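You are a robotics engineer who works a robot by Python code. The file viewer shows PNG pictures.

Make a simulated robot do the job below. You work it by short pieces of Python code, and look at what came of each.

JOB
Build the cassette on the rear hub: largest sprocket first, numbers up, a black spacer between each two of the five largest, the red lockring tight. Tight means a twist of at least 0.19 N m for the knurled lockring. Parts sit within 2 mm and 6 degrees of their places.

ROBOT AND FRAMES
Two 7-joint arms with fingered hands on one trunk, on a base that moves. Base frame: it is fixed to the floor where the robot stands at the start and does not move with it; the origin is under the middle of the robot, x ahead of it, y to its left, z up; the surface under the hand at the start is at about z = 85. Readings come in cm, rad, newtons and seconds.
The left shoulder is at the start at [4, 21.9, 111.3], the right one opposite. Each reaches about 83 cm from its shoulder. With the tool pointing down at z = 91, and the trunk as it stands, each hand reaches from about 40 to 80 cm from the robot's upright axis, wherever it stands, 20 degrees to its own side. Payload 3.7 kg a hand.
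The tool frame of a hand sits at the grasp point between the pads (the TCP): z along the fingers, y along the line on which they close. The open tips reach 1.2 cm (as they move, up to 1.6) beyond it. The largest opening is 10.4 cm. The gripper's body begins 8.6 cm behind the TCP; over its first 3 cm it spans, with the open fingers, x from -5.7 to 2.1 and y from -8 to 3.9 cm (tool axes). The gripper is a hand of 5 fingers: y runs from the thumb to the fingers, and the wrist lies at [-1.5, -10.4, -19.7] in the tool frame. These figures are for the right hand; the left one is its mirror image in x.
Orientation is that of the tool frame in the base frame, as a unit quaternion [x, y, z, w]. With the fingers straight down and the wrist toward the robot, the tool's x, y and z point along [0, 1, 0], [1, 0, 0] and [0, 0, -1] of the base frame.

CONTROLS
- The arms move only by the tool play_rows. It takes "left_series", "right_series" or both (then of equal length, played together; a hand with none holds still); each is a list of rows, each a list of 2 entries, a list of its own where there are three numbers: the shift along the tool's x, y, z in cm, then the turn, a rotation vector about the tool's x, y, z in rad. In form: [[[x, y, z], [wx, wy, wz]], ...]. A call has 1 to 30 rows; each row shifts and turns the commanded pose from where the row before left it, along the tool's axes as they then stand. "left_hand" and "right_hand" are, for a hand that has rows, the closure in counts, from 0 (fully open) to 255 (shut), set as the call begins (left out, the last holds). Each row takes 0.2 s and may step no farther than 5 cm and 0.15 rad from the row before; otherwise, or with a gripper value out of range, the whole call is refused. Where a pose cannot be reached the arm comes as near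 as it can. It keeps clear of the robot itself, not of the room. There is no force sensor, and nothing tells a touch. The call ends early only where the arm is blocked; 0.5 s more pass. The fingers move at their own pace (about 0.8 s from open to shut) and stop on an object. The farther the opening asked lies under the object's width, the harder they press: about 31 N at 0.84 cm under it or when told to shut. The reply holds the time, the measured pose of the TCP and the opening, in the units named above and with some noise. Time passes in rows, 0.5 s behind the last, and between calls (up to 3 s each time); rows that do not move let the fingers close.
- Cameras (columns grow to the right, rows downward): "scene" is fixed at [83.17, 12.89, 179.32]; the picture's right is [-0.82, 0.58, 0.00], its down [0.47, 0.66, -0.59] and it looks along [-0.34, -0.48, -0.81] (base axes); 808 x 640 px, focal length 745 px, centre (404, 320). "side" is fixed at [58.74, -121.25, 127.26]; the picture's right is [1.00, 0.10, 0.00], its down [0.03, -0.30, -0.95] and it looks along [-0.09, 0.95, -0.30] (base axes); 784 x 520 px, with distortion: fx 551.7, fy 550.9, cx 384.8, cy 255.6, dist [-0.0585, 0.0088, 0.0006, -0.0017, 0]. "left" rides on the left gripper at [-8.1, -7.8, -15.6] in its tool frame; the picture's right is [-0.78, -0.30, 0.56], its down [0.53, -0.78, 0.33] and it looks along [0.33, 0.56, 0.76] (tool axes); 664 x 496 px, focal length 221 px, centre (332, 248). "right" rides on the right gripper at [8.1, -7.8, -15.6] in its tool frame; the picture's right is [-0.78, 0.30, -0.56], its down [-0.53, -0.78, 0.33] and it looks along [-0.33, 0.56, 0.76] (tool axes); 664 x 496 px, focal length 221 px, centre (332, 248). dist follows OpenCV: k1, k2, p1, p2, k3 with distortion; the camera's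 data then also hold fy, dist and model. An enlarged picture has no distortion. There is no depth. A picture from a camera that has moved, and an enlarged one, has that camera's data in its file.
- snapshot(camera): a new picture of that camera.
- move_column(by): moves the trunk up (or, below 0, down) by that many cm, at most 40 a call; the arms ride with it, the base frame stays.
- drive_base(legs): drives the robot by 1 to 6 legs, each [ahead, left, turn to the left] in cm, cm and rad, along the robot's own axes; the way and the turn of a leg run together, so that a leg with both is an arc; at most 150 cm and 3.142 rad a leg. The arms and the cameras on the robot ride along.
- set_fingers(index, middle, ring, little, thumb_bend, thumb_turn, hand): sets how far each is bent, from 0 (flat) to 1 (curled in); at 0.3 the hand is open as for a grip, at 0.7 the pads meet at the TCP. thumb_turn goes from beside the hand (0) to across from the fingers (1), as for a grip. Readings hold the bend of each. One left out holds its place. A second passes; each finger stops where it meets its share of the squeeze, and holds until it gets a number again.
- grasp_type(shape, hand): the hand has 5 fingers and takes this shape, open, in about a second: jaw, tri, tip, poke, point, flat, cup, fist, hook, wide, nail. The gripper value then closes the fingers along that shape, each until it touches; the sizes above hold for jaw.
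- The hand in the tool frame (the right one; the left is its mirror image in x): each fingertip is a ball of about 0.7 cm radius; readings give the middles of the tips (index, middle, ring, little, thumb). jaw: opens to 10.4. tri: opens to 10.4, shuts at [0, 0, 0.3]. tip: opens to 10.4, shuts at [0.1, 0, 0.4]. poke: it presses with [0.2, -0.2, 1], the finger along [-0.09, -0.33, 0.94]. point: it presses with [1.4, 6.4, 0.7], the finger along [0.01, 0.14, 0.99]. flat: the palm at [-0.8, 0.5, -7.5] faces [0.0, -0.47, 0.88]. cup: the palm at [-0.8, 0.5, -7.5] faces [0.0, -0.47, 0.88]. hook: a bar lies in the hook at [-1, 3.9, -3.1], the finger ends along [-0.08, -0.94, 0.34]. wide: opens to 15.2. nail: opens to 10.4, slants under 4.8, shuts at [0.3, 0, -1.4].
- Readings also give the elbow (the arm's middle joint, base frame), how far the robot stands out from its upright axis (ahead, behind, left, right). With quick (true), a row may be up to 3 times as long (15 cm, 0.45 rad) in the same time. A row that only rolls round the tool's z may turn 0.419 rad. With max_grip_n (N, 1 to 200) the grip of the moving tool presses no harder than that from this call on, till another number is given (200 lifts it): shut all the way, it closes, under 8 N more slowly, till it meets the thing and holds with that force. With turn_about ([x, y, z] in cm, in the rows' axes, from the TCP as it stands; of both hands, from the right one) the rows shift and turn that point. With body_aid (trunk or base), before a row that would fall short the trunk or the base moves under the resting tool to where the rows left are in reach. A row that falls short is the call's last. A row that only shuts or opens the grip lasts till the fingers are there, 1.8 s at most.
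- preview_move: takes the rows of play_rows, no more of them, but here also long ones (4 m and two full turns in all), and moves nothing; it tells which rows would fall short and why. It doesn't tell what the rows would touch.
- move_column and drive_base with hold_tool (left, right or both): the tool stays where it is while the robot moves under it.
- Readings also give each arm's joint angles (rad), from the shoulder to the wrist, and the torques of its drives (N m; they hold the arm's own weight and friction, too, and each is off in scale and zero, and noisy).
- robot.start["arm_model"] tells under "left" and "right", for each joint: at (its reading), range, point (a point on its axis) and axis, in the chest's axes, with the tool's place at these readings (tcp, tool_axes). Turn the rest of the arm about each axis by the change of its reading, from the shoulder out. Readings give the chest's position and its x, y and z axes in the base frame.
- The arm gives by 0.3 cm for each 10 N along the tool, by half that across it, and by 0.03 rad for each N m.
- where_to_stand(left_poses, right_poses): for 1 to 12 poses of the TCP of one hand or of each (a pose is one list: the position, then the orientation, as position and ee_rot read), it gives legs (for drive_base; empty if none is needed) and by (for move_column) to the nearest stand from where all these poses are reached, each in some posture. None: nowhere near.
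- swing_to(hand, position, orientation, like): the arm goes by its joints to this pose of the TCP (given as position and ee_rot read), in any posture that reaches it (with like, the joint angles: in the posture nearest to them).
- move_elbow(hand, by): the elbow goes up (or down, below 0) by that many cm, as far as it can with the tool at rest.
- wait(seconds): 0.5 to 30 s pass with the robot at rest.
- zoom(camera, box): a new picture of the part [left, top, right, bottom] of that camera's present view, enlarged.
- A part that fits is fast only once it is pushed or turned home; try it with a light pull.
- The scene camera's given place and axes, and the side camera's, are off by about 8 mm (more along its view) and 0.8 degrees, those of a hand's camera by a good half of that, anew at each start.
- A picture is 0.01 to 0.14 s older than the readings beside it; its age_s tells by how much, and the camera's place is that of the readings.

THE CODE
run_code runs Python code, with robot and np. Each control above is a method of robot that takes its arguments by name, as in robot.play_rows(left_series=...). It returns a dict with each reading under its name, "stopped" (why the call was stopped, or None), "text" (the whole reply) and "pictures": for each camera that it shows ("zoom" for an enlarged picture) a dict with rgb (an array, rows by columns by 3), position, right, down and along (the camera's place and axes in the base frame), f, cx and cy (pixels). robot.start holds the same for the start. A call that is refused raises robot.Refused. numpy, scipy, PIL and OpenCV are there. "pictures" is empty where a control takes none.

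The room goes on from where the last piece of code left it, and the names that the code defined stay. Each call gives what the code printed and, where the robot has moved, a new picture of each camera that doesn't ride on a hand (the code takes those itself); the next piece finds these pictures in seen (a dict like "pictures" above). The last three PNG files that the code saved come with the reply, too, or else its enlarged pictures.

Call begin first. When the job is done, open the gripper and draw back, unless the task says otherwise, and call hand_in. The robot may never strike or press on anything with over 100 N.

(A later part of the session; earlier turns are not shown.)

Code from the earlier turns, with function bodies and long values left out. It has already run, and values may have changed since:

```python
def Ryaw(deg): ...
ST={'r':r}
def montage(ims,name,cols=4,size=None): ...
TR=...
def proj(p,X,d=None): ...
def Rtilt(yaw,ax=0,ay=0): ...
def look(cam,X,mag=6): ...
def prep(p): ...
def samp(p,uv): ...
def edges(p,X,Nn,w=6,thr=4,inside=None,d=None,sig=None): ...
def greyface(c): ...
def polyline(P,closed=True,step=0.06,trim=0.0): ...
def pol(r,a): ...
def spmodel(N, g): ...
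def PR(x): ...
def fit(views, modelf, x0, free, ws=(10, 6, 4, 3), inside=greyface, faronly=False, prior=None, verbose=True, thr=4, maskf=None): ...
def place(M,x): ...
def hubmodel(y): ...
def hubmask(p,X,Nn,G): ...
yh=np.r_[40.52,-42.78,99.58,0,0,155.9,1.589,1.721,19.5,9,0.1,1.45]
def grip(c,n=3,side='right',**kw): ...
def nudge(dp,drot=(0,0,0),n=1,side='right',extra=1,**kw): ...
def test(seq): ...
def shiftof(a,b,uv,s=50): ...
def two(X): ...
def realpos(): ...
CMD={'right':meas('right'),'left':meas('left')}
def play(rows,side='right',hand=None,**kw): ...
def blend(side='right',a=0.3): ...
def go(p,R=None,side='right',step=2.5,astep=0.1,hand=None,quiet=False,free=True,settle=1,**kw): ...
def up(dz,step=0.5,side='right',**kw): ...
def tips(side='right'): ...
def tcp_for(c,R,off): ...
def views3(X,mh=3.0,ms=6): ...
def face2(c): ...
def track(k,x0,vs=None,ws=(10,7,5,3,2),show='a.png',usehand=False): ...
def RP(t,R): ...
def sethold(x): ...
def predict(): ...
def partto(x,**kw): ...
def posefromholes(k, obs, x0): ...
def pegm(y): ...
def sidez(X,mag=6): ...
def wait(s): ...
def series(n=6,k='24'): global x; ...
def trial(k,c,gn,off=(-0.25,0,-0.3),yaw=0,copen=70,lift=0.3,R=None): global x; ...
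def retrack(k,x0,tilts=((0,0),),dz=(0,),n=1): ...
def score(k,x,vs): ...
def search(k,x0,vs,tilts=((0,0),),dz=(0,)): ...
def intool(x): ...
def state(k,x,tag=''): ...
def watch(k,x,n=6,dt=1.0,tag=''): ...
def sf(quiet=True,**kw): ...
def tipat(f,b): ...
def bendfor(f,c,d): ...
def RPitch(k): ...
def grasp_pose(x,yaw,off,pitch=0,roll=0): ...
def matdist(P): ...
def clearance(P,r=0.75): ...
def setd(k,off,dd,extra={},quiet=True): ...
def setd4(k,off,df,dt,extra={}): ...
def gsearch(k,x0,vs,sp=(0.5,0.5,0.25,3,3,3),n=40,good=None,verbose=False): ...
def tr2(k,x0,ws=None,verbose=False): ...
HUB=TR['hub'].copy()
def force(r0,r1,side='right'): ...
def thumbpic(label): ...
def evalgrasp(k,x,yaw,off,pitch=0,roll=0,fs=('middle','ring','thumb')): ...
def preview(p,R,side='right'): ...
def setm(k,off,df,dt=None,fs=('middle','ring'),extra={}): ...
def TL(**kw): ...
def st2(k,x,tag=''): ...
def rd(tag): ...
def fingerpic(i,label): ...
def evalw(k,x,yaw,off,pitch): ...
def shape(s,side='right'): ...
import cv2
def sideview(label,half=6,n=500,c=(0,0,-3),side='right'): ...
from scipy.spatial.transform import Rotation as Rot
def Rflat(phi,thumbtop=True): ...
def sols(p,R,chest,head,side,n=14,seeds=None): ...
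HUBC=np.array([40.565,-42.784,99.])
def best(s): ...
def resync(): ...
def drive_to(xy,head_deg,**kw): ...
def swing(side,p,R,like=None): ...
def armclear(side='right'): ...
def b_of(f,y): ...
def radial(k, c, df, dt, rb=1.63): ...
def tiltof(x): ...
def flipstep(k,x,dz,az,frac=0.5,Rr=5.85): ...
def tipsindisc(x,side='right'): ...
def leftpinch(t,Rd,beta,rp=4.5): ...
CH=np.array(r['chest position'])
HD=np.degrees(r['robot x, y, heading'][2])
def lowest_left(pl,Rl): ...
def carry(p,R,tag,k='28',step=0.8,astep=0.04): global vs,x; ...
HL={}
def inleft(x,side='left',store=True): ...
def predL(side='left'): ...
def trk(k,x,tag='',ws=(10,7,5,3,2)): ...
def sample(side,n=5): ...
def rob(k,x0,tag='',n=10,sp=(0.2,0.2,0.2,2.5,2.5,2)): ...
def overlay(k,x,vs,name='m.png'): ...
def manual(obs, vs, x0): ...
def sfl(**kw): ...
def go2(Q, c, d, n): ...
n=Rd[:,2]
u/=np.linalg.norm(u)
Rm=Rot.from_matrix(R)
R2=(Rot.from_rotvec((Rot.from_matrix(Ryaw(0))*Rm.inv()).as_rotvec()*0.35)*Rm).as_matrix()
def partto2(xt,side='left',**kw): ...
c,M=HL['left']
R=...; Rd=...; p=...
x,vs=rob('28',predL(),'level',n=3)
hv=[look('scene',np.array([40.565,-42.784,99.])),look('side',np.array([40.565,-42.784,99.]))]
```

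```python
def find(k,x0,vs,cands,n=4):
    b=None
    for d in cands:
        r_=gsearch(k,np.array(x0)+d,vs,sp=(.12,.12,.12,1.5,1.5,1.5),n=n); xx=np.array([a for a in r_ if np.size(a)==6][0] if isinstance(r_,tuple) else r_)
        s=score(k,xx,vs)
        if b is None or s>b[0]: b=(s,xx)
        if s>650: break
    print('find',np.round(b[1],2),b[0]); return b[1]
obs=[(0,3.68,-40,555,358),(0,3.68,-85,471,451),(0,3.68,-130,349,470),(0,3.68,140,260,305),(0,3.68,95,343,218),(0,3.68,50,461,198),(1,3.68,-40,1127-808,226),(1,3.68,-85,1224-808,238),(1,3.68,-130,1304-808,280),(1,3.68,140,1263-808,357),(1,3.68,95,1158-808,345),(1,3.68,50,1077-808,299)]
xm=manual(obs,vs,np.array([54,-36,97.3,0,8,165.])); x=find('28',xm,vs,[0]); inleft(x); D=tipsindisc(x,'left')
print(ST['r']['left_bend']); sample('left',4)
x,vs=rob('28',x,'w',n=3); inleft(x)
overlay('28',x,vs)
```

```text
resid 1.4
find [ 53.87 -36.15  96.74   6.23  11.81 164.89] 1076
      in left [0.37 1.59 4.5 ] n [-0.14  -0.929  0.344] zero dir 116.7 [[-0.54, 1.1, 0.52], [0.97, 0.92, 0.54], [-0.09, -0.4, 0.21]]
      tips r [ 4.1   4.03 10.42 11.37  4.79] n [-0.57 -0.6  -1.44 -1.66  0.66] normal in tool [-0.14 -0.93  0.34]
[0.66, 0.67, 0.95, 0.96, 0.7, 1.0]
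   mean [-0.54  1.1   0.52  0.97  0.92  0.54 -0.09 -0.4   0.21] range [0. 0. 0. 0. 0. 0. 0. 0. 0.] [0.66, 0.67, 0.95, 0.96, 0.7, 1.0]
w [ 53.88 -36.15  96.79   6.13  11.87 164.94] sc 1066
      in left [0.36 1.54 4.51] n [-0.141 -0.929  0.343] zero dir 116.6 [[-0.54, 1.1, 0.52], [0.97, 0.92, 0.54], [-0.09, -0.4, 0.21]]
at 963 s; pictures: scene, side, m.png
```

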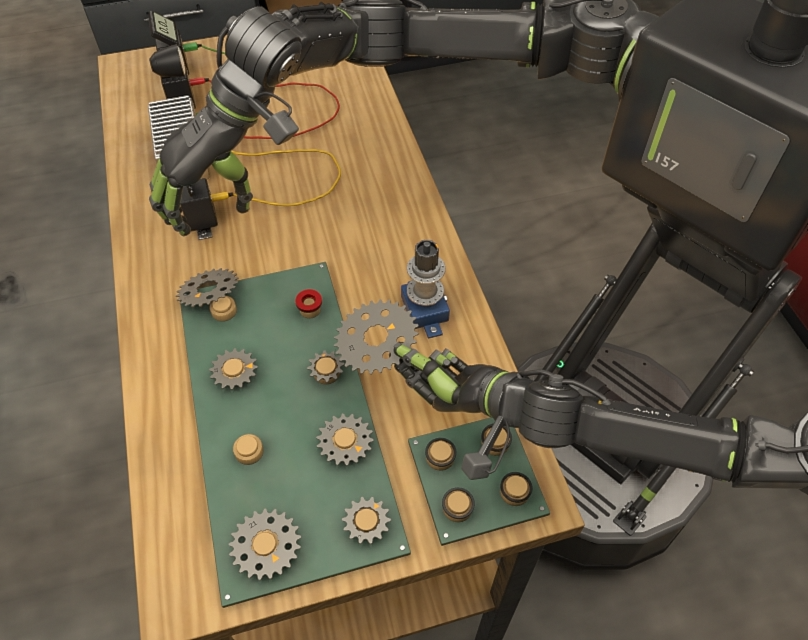

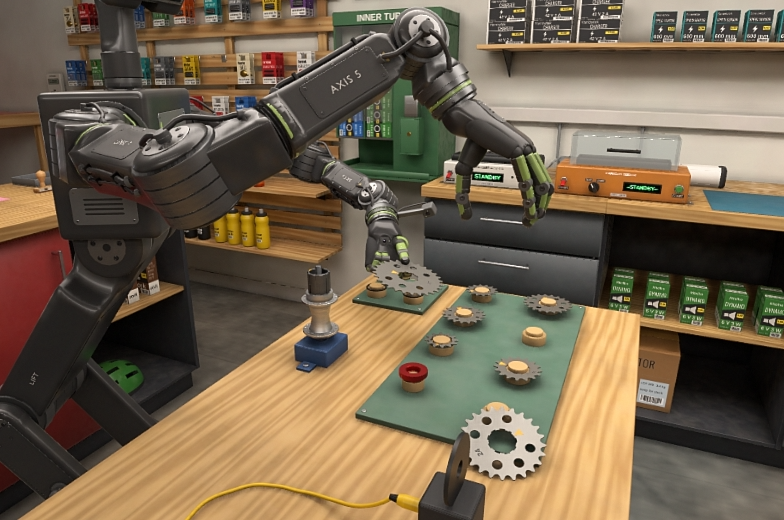

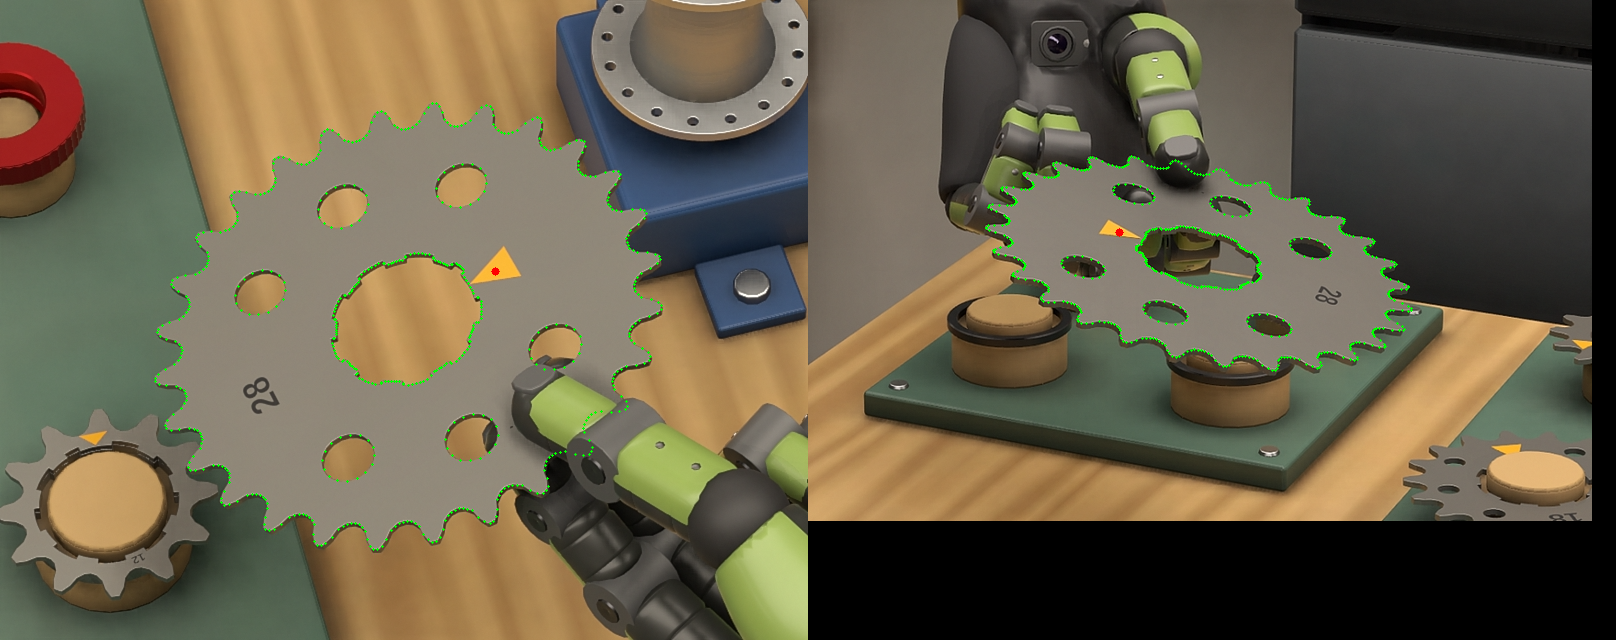

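```python
sfl(thumb_bend=.742); sample('left',3)
vs=[look('scene',x[:3]),look('side',x[:3])]
x=find('28',x,vs,[0,np.array([0,0,.3,-4,0,0]),np.array([0,0,.3,-4,-4,0]),np.array([0,0,.3,-4,4,0]),np.array([0,0,.6,-8,0,0]),np.array([0,0,-.3,4,3,0])]); inleft(x); D=tipsindisc(x,'left')
overlay('28',x,vs)
```

```text
sfl [[-0.62, 0.99, 0.38], [1.08, 0.92, 0.42], [-0.15, -0.45, 0.16]] [0.67, 0.68, 0.95, 0.96, 0.72, 1.0]
   mean [-0.62  0.99  0.38  1.08  0.92  0.42 -0.15 -0.45  0.16] range [0. 0. 0. 0. 0. 0. 0. 0. 0.] [0.67, 0.67, 0.95, 0.96, 0.72, 1.0]
find [ 53.9  -36.07  96.74   8.51  11.15 165.34] 1094
      in left [0.33 1.58 4.43] n [-0.119 -0.918  0.378] zero dir 115.9 [[-0.62, 0.99, 0.38], [1.08, 0.92, 0.42], [-0.15, -0.45, 0.16]]
      tips r [ 4.18  4.07 10.31 11.26  4.81] n [-0.65 -0.77 -1.73 -1.95  0.54] normal in tool [-0.12 -0.92  0.38]
at 966 s; pictures: scene, side, m.png
```

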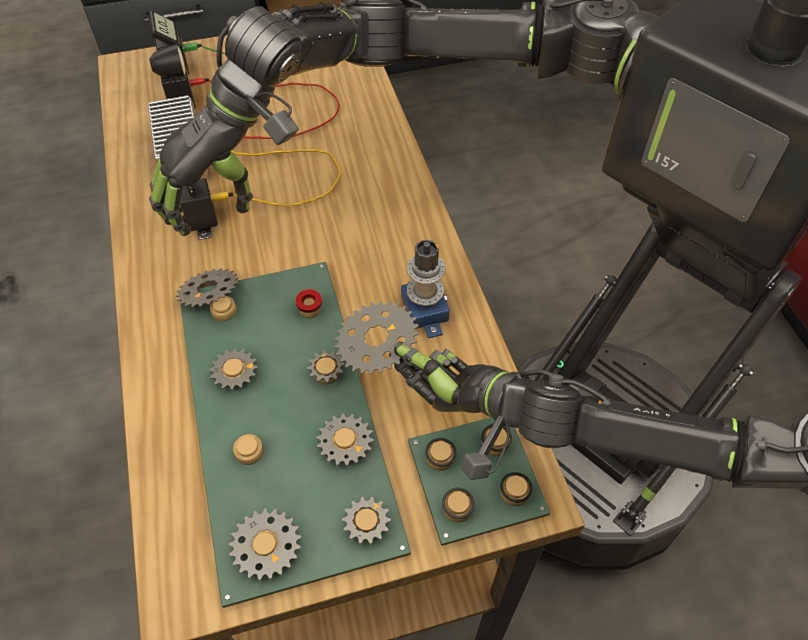

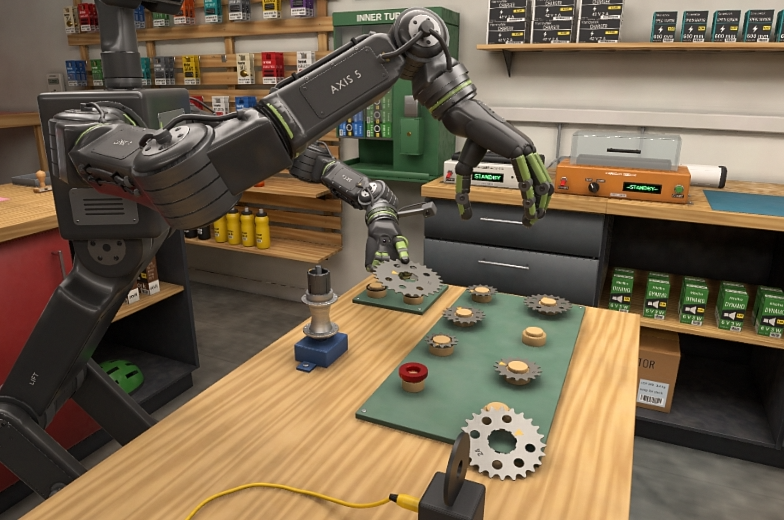

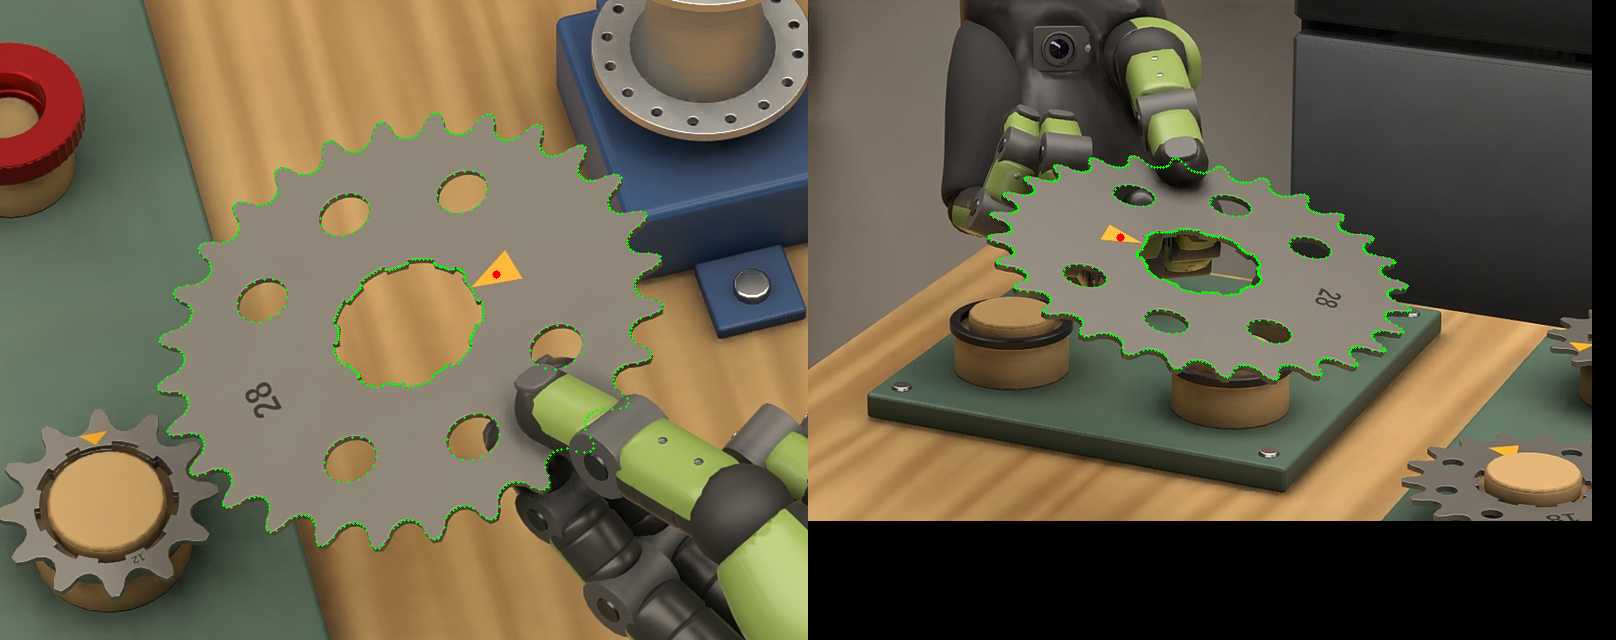

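```python
hv=[look('scene',np.array([40.565,-42.784,99.])),look('side',np.array([40.565,-42.784,99.]))]
try:
    yh2=fit(hv,hubmodel,np.array(yh),[0,1,2,5],ws=(4,3,2),inside=None,maskf=hubmask); print('hub',yh2)
except Exception as e: print('ERR',e)
c,M=HL['left']
for tgt in ([52,-37,101,0,0,162],[40.565,-42.784,102,0,0,155.9],[40.565,-42.784,97,0,0,155.9]):
    t,Rd=PR(np.array(tgt,float)); R=Rd@M.T; p=t-R@c; b=sols(p,R,CH,HD,'left',n=0,seeds=[np.array(ST['r']['left_joint angles'])]); print(tgt,best(b),np.round(b[0][1],2),np.round(b[0][2]),round(lowest_left(p,R),1))
partto2([52,-37,101,0,0,162],step=0.4,astep=0.02)
x,vs=rob('28',predL(),'level',n=4); inleft(x); D=tipsindisc(x,'left')
overlay('28',x,vs)
P=hubmodel(np.array(yh))[0]; ims=[]
for v in hv:
    im=v['rgb'].copy()
    for u in proj(v,P): cv2.circle(im,(int(round(u[0])),int(round(u[1]))),0,(0,255,0),-1)
    u=proj(v,HUBC)[0].astype(int); ims.append(cv2.resize(im[u[1]-110:u[1]+110,u[0]-110:u[0]+110],(770,770),interpolation=cv2.INTER_CUBIC))
montage(ims,'h.png',cols=2)
```

```text
fit [    40.547    -42.803     99.572      0.         0.    902704.567      1.589      1.721     19.5        9.         0.1        1.45 ] ['scene n=109 inl=64 med=0.64', 'side n=103 inl=65 med=0.57']
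hub [    40.547    -42.803     99.572      0.         0.    902704.567      1.589      1.721     19.5        9.         0.1        1.45 ]
[52, -37, 101, 0, 0, 162] 0.77 [ 1.09  0.37 -1.35  1.51 -1.01  0.49 -1.18] [ 26.  11. 103.] 93.1
[40.565, -42.784, 102, 0, 0, 155.9] 0.67 [ 1.25  0.38 -1.64  1.84 -1.24  0.2  -0.82] [ 27.  12. 107.] 94.1
[40.565, -42.784, 97, 0, 0, 155.9] 0.76 [ 1.07  0.37 -1.57  1.75 -1.2   0.26 -1.03] [ 25.  11. 102.] 89.1
go left [ 51.393 -32.329 100.814] yaw -62.2 err [ 0.07  0.09 -0.05] [0.01 0.31 0.25] q [ 1.05  0.37 -1.33  1.49 -1.01  0.5  -1.22]
level [ 52.04 -37.04 100.79   1.6    0.48 161.38] sc 1085
      in left [0.36 1.78 4.42] n [-0.12  -0.907  0.404] zero dir 116.4 [[-0.6, 1.04, 0.41], [1.08, 0.92, 0.42], [-0.15, -0.45, 0.16]]
      tips r [ 4.17  4.09 10.3  11.25  4.88] n [-0.78 -0.87 -2.01 -2.25  0.41] normal in tool [-0.12 -0.91  0.4 ]
at 969 s; pictures: scene, side, m.png, h.png
```

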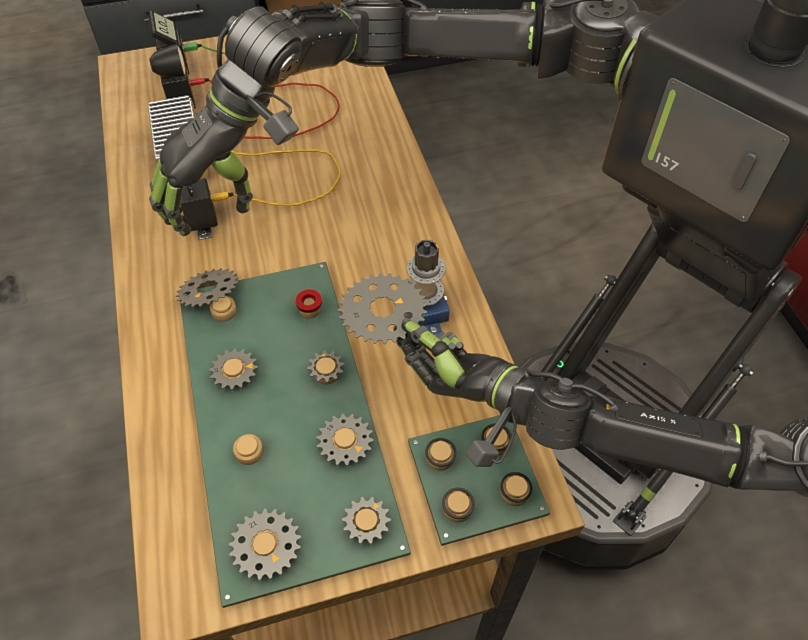

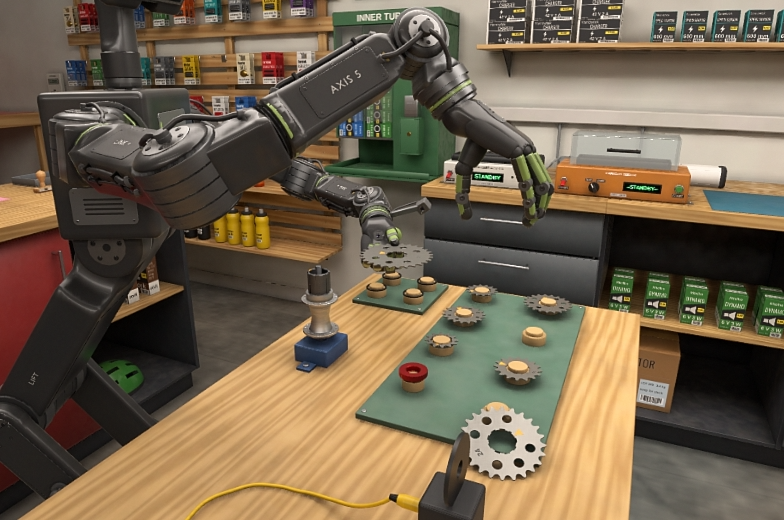

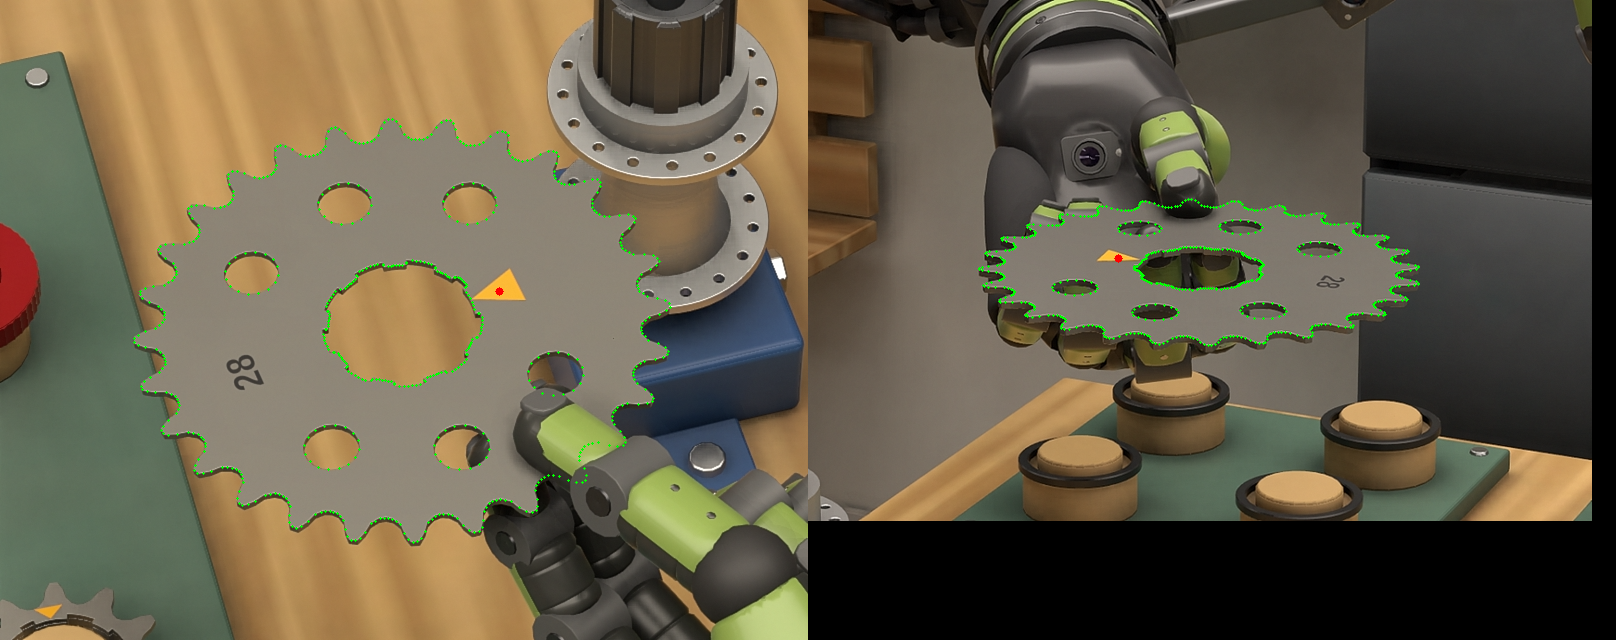

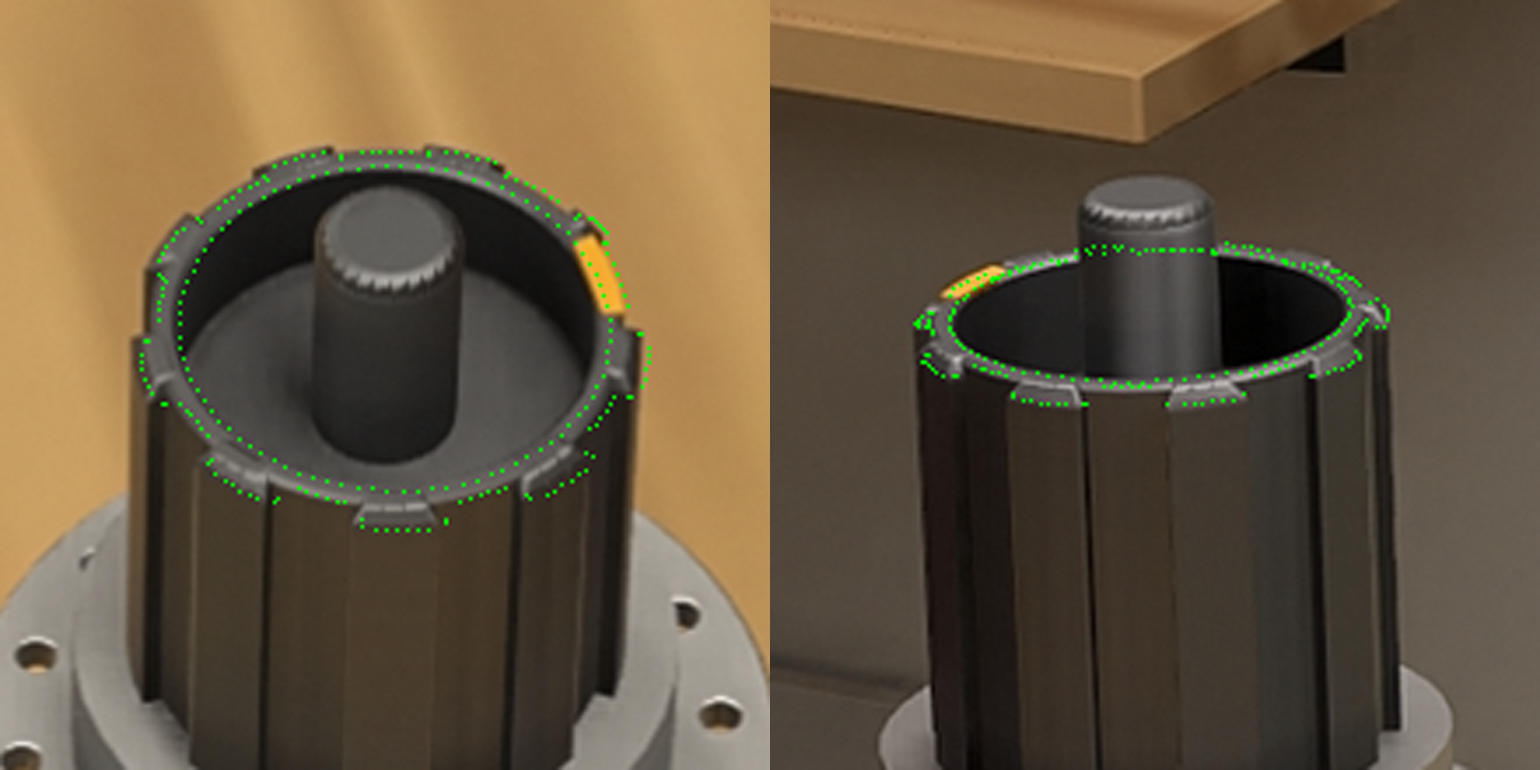

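```python
HX,HY,HZ,HA=40.558,-42.797,99.56,155.9
partto2([50,-38,102.4,0,0,160],step=0.4,astep=0.02)
partto2([HX,HY,102.2,0,0,HA],step=0.5,astep=0.02)
x,vs=rob('28',predL(),'over',n=3); inleft(x)
partto2([HX,HY,100.35,0,0,HA],step=0.2,astep=0.02)
x,vs=rob('28',predL(),'low',n=3); inleft(x)
partto2([HX,HY,100.15,0,0,HA],step=0.1,astep=0.02)
x,vs=rob('28',predL(),'low',n=3); inleft(x)
def closeup(X,half=110,name='h.png',vs_=None):
    ims=[]
    for v in (vs_ or vs):
        u=proj(v,np.array(X))[0].astype(int); ims.append(cv2.resize(v['rgb'][max(u[1]-half,0):u[1]+half,max(u[0]-half,0):u[0]+half],(770,770),interpolation=cv2.INTER_CUBIC))
    montage(ims,name,cols=2)
overlay('28',x,vs); closeup([HX,HY,99.8])
```

```text
go left [ 49.491 -33.252 102.273] yaw -64.3 err [-0.04  0.02  0.05] [ 0.3   0.07 -0.09] q [ 1.06  0.38 -1.34  1.57 -1.03  0.47 -1.19]
go left [ 40.39  -38.025 102.073] yaw -68.4 err [ 0.03 -0.02 -0.03] [-0.05 -0.34  0.16] q [ 1.17  0.39 -1.61  1.83 -1.21  0.19 -0.92]
over [ 40.67 -42.81 102.05   1.93  -0.13 155.82] sc 1053
      in left [0.28 1.93 4.37] n [-0.115 -0.893  0.435] zero dir 116.2 [[-0.6, 1.04, 0.41], [1.08, 0.92, 0.42], [-0.09, -0.4, 0.2]]
go left [ 40.278 -38.018 100.206] yaw -69.8 err [ 0.02  0.06 -0.05] [ 0.06  0.04 -0.02] q [ 1.04  0.38 -1.54  1.78 -1.12  0.23 -1.12]
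low [ 40.58 -42.79 100.39   0.49   0.02 156.06] sc 1072
      in left [0.25 1.88 4.41] n [-0.115 -0.89   0.442] zero dir 116.0 [[-0.6, 1.04, 0.41], [1.08, 0.92, 0.42], [-0.06, -0.46, 0.06]]
go left [ 40.273 -38.013  99.908] yaw -70.3 err [-0.    0.09 -0.15] [-0.08 -0.05  0.22] q [ 1.01  0.38 -1.52  1.77 -1.11  0.25 -1.15]
low [ 40.53 -42.75 100.07   0.35   0.07 155.89] sc 1067
      in left [0.29 1.9  4.37] n [-0.115 -0.887  0.448] zero dir 116.0 [[-0.59, 1.03, 0.41], [1.08, 0.92, 0.42], [-0.06, -0.46, 0.06]]
at 979 s; pictures: scene, side, m.png, h.png
```

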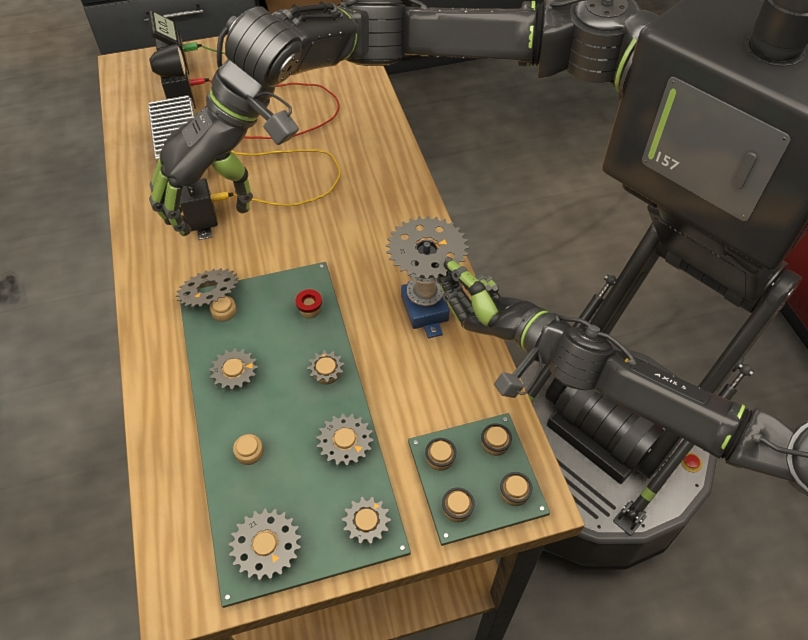

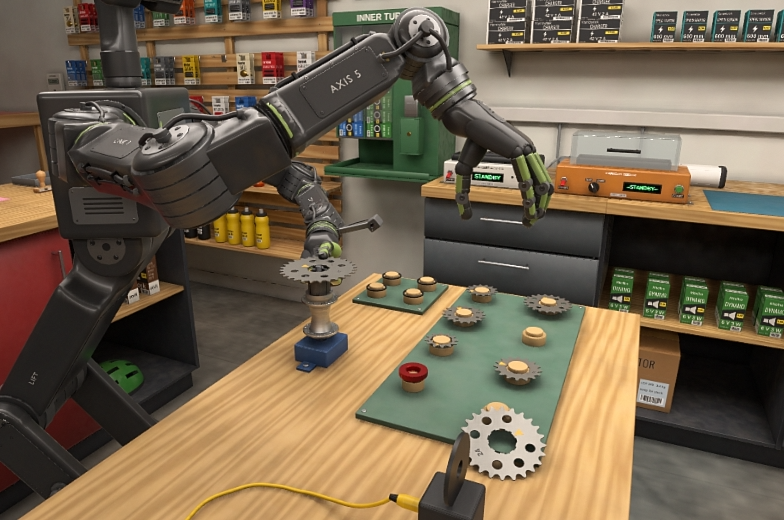

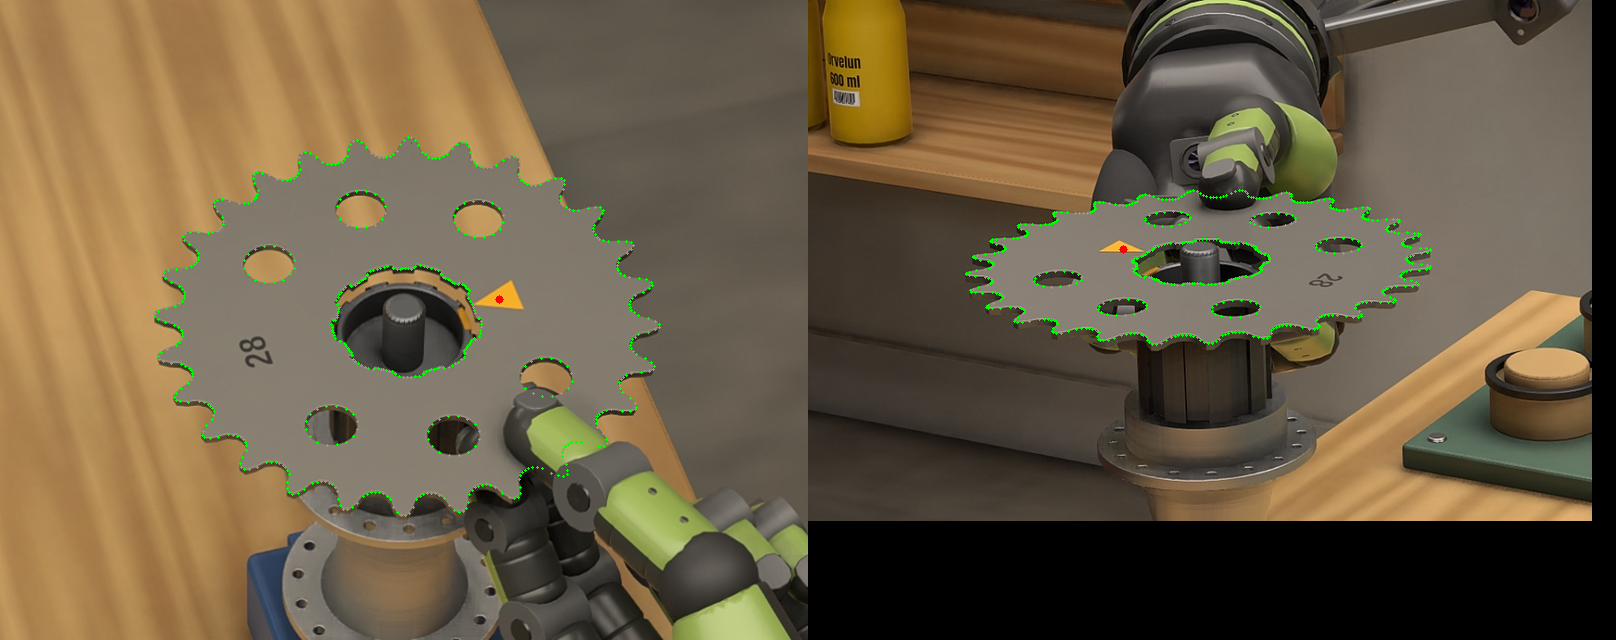

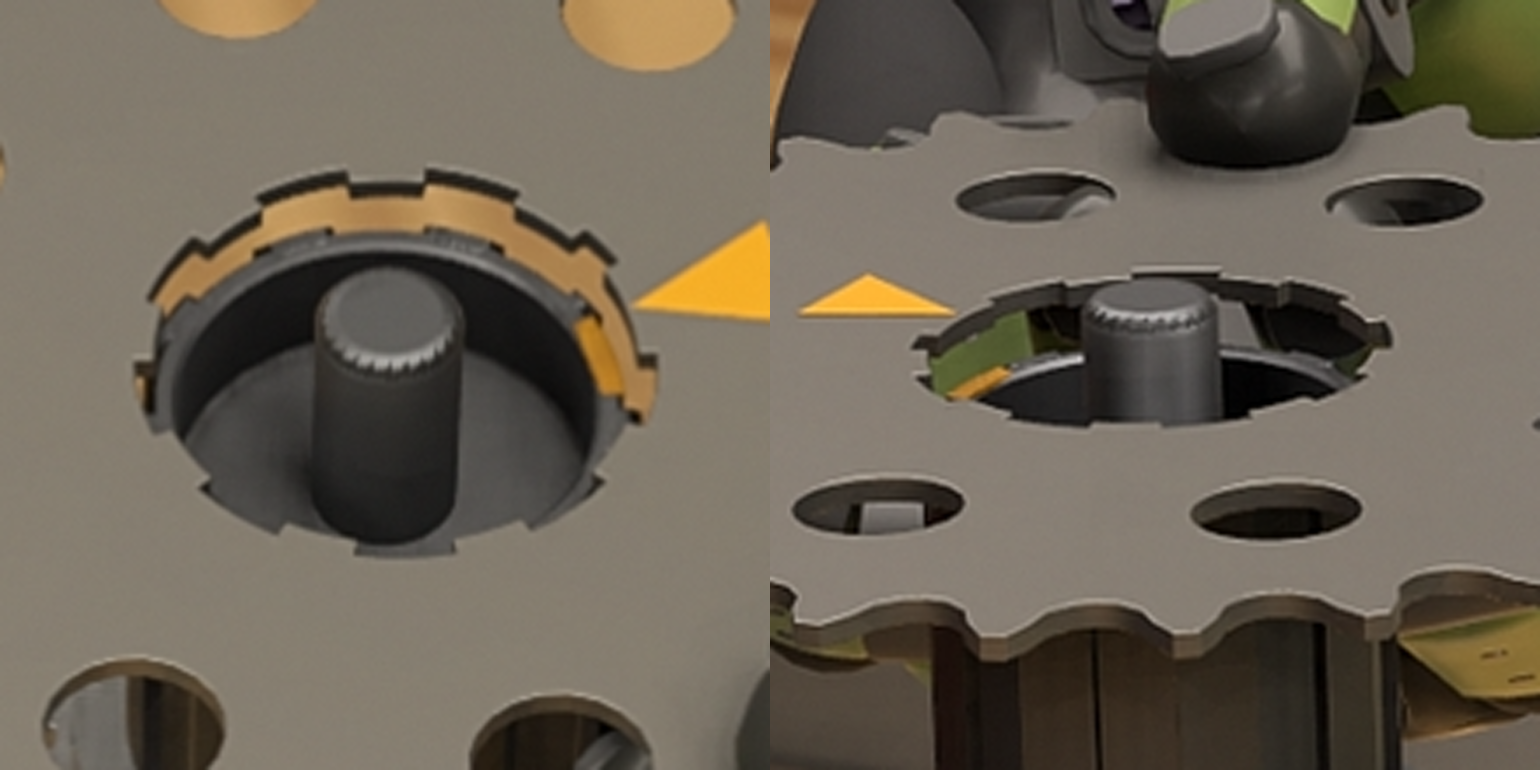

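```python
def descend(k,zs,side='left',lag=0.14,upd=False):
    global x,vs
    for z in zs:
        partto2([HX,HY,z,0,0,HA],side=side,step=0.1 if z>99 else 0.25,astep=0.02,quiet=True)
        x,vs=rob(k,predL(side),'z%.2f'%z,n=3); 
        if x[2]-z>lag or max(abs(x[3]),abs(x[4]))>3.5: print('   STOP'); inleft(x,side,store=False); return False
        inleft(x,side,store=upd)
    return True
ok=descend('28',[99.85,99.6,99.35,99.0])
overlay('28',x,vs); closeup([HX,HY,99.5])
```

```text
z99.85 [ 40.44 -42.89  99.95  -0.15  -0.05 155.39] sc 1015
      in left [0.37 1.86 4.48] n [-0.115 -0.888  0.446] zero dir 116.4 [[-0.59, 1.03, 0.41], [1.08, 0.92, 0.42], [-0.06, -0.46, 0.06]]
z99.60 [ 40.5  -42.86  99.71  -0.01  -0.08 155.71] sc 1052
      in left [0.33 1.87 4.48] n [-0.114 -0.887  0.447] zero dir 116.1 [[-0.59, 1.03, 0.41], [1.08, 0.92, 0.42], [-0.06, -0.46, 0.06]]
z99.35 [ 40.53 -42.81  99.42  -0.33  -0.11 156.35] sc 1000
      in left [0.29 1.82 4.41] n [-0.114 -0.889  0.443] zero dir 115.5 [[-0.59, 1.03, 0.41], [1.08, 0.92, 0.42], [-0.06, -0.46, 0.06]]
z99.00 [ 40.55 -42.83  99.11  -0.28  -0.02 155.91] sc 977
      in left [0.27 1.85 4.41] n [-0.115 -0.889  0.444] zero dir 115.9 [[-0.59, 1.03, 0.41], [0.95, 0.77, 0.52], [-0.06, -0.46, 0.06]]
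at 984 s; pictures: scene, side, m.png, h.png
```

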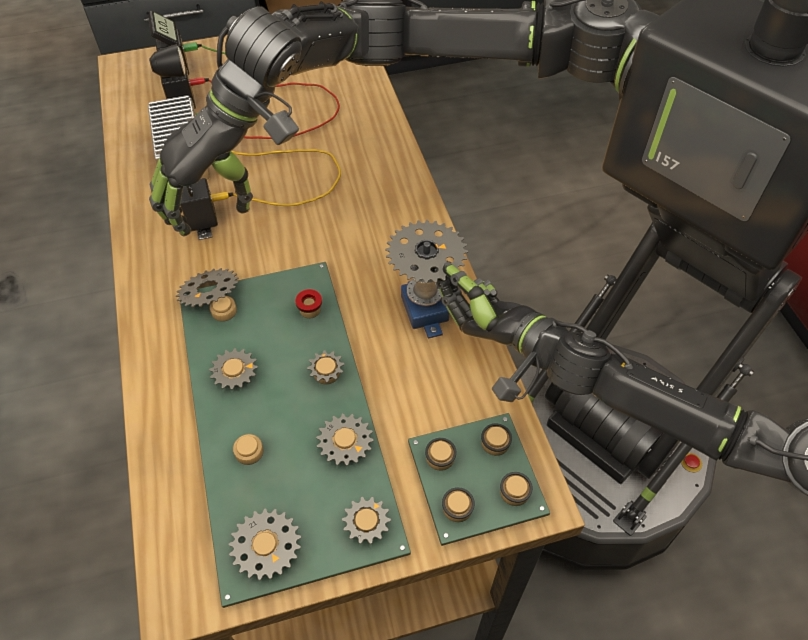

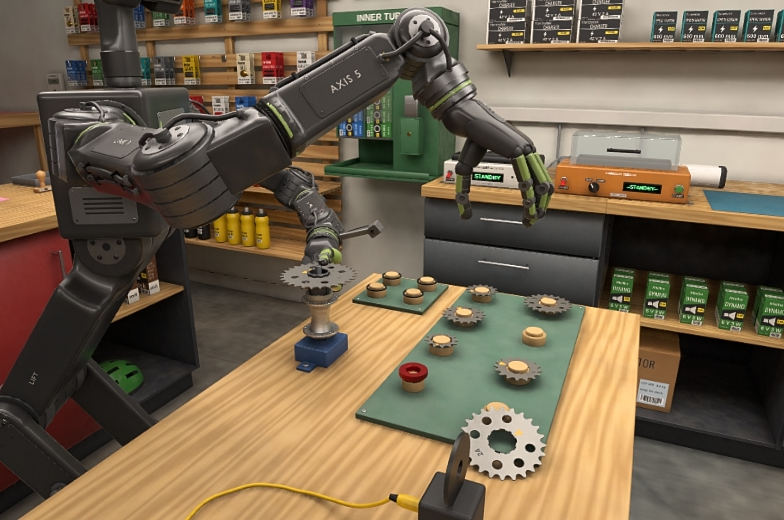

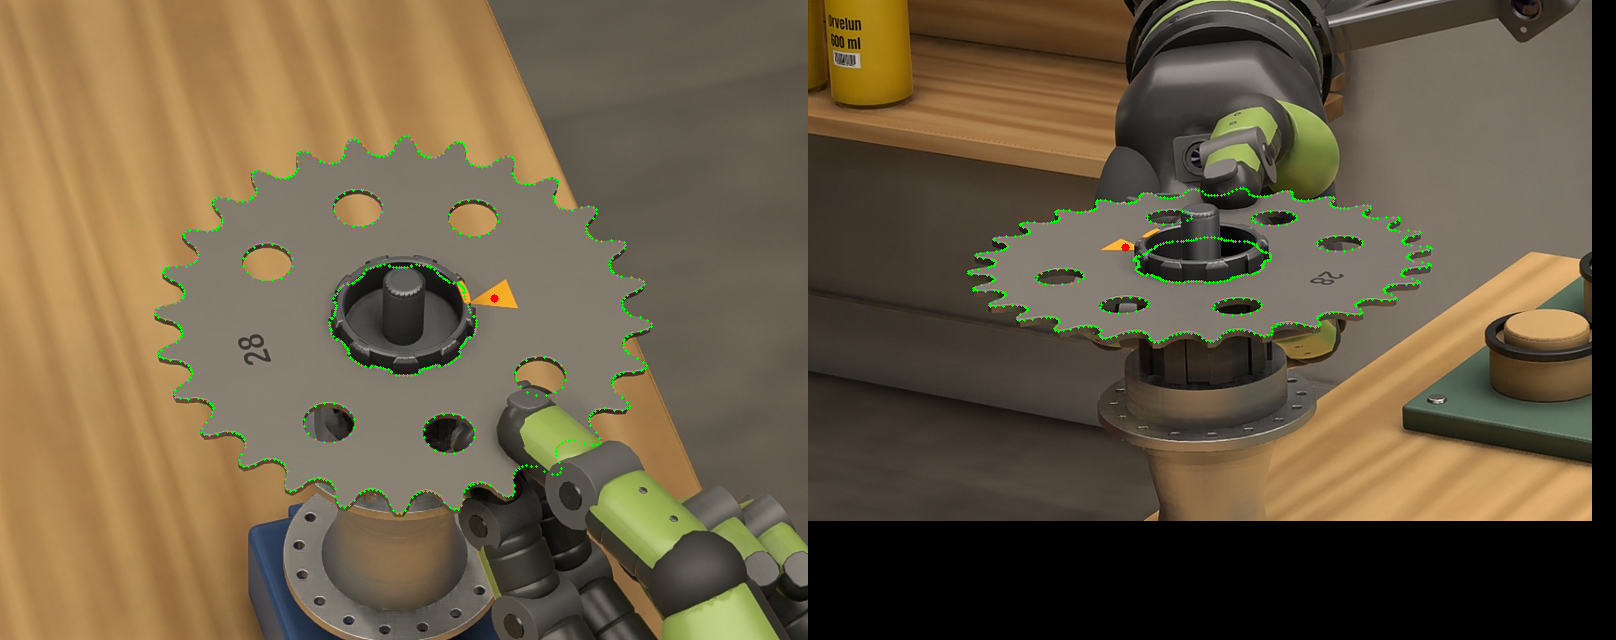

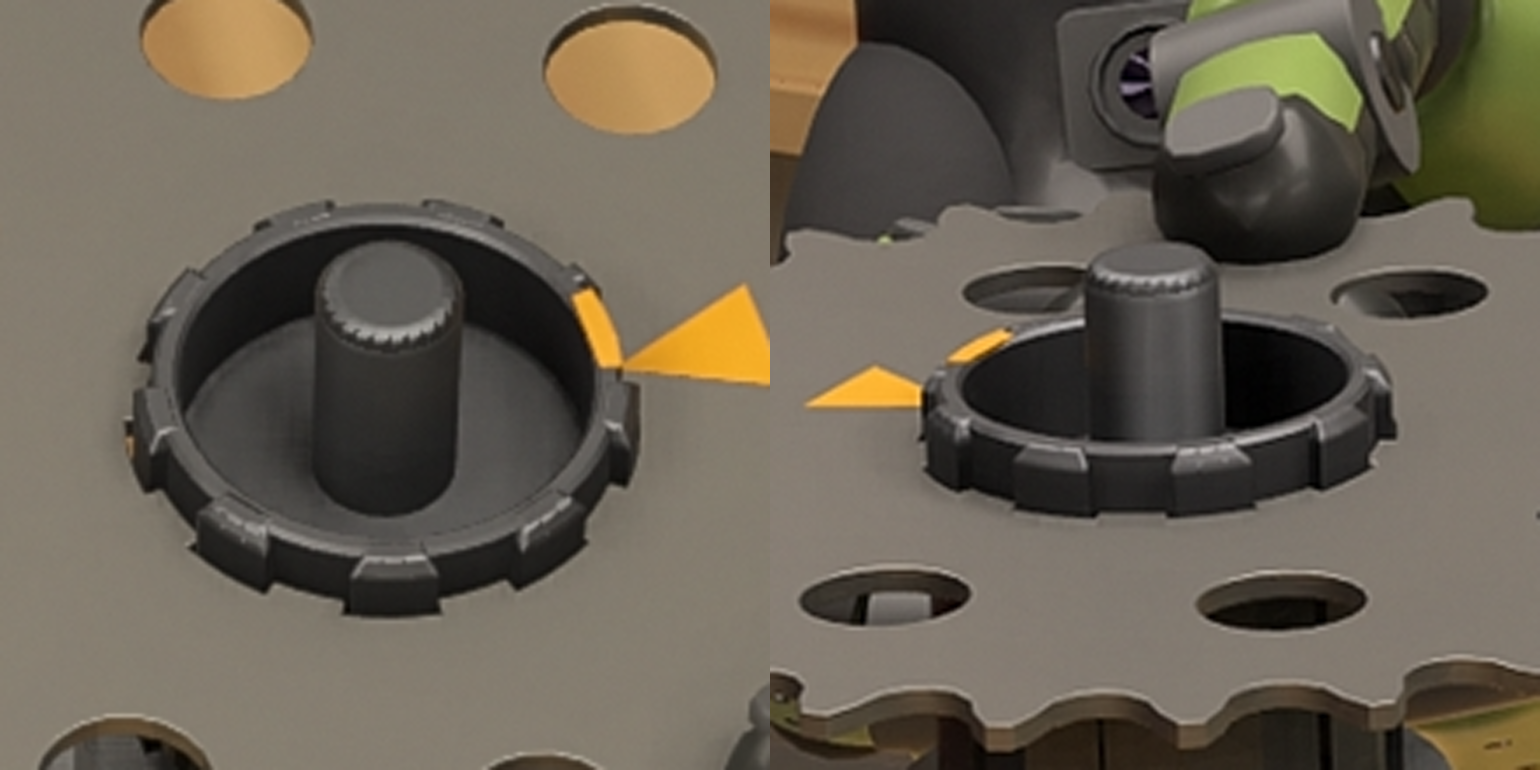

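```python
ok=descend('28',[98.4,97.8,97.2,96.75],lag=0.25)
print(ok,lowest_left(*CMD['left']),ST['r']['left_elbow'],ST['r']['left_joint angles'])
overlay('28',x,vs)
```

```text
z98.40 [ 40.53 -42.85  98.37  -0.03   0.14 156.02] sc 916
      in left [0.3  1.94 4.41] n [-0.117 -0.887  0.446] zero dir 115.8 [[-0.59, 1.03, 0.41], [0.95, 0.77, 0.52], [-0.06, -0.46, 0.06]]
z97.80 [ 40.54 -42.84  97.84  -0.38   0.13 155.93] sc 925
      in left [0.3  1.87 4.44] n [-0.118 -0.889  0.442] zero dir 116.0 [[-0.59, 1.03, 0.41], [0.95, 0.77, 0.52], [-0.06, -0.46, 0.06]]
z97.20 [ 40.56 -42.79  97.32  -0.36  -0.15 155.48] sc 926
      in left [0.32 1.81 4.43] n [-0.115 -0.889  0.443] zero dir 116.6 [[-0.59, 1.03, 0.41], [0.95, 0.77, 0.52], [-0.06, -0.46, 0.06]]
z96.75 [ 40.53 -42.84  96.82  -0.23   0.01 156.05] sc 908
      in left [0.36 1.85 4.44] n [-0.117 -0.888  0.445] zero dir 115.9 [[-0.59, 1.03, 0.41], [0.95, 0.77, 0.52], [-0.06, -0.46, 0.06]]
True 88.34119805734771 [21.89, 9.71, 99.68] [0.867, 0.358, -1.436, 1.696, -1.094, 0.316, -1.297]
at 988 s; pictures: scene, side, m.png
```

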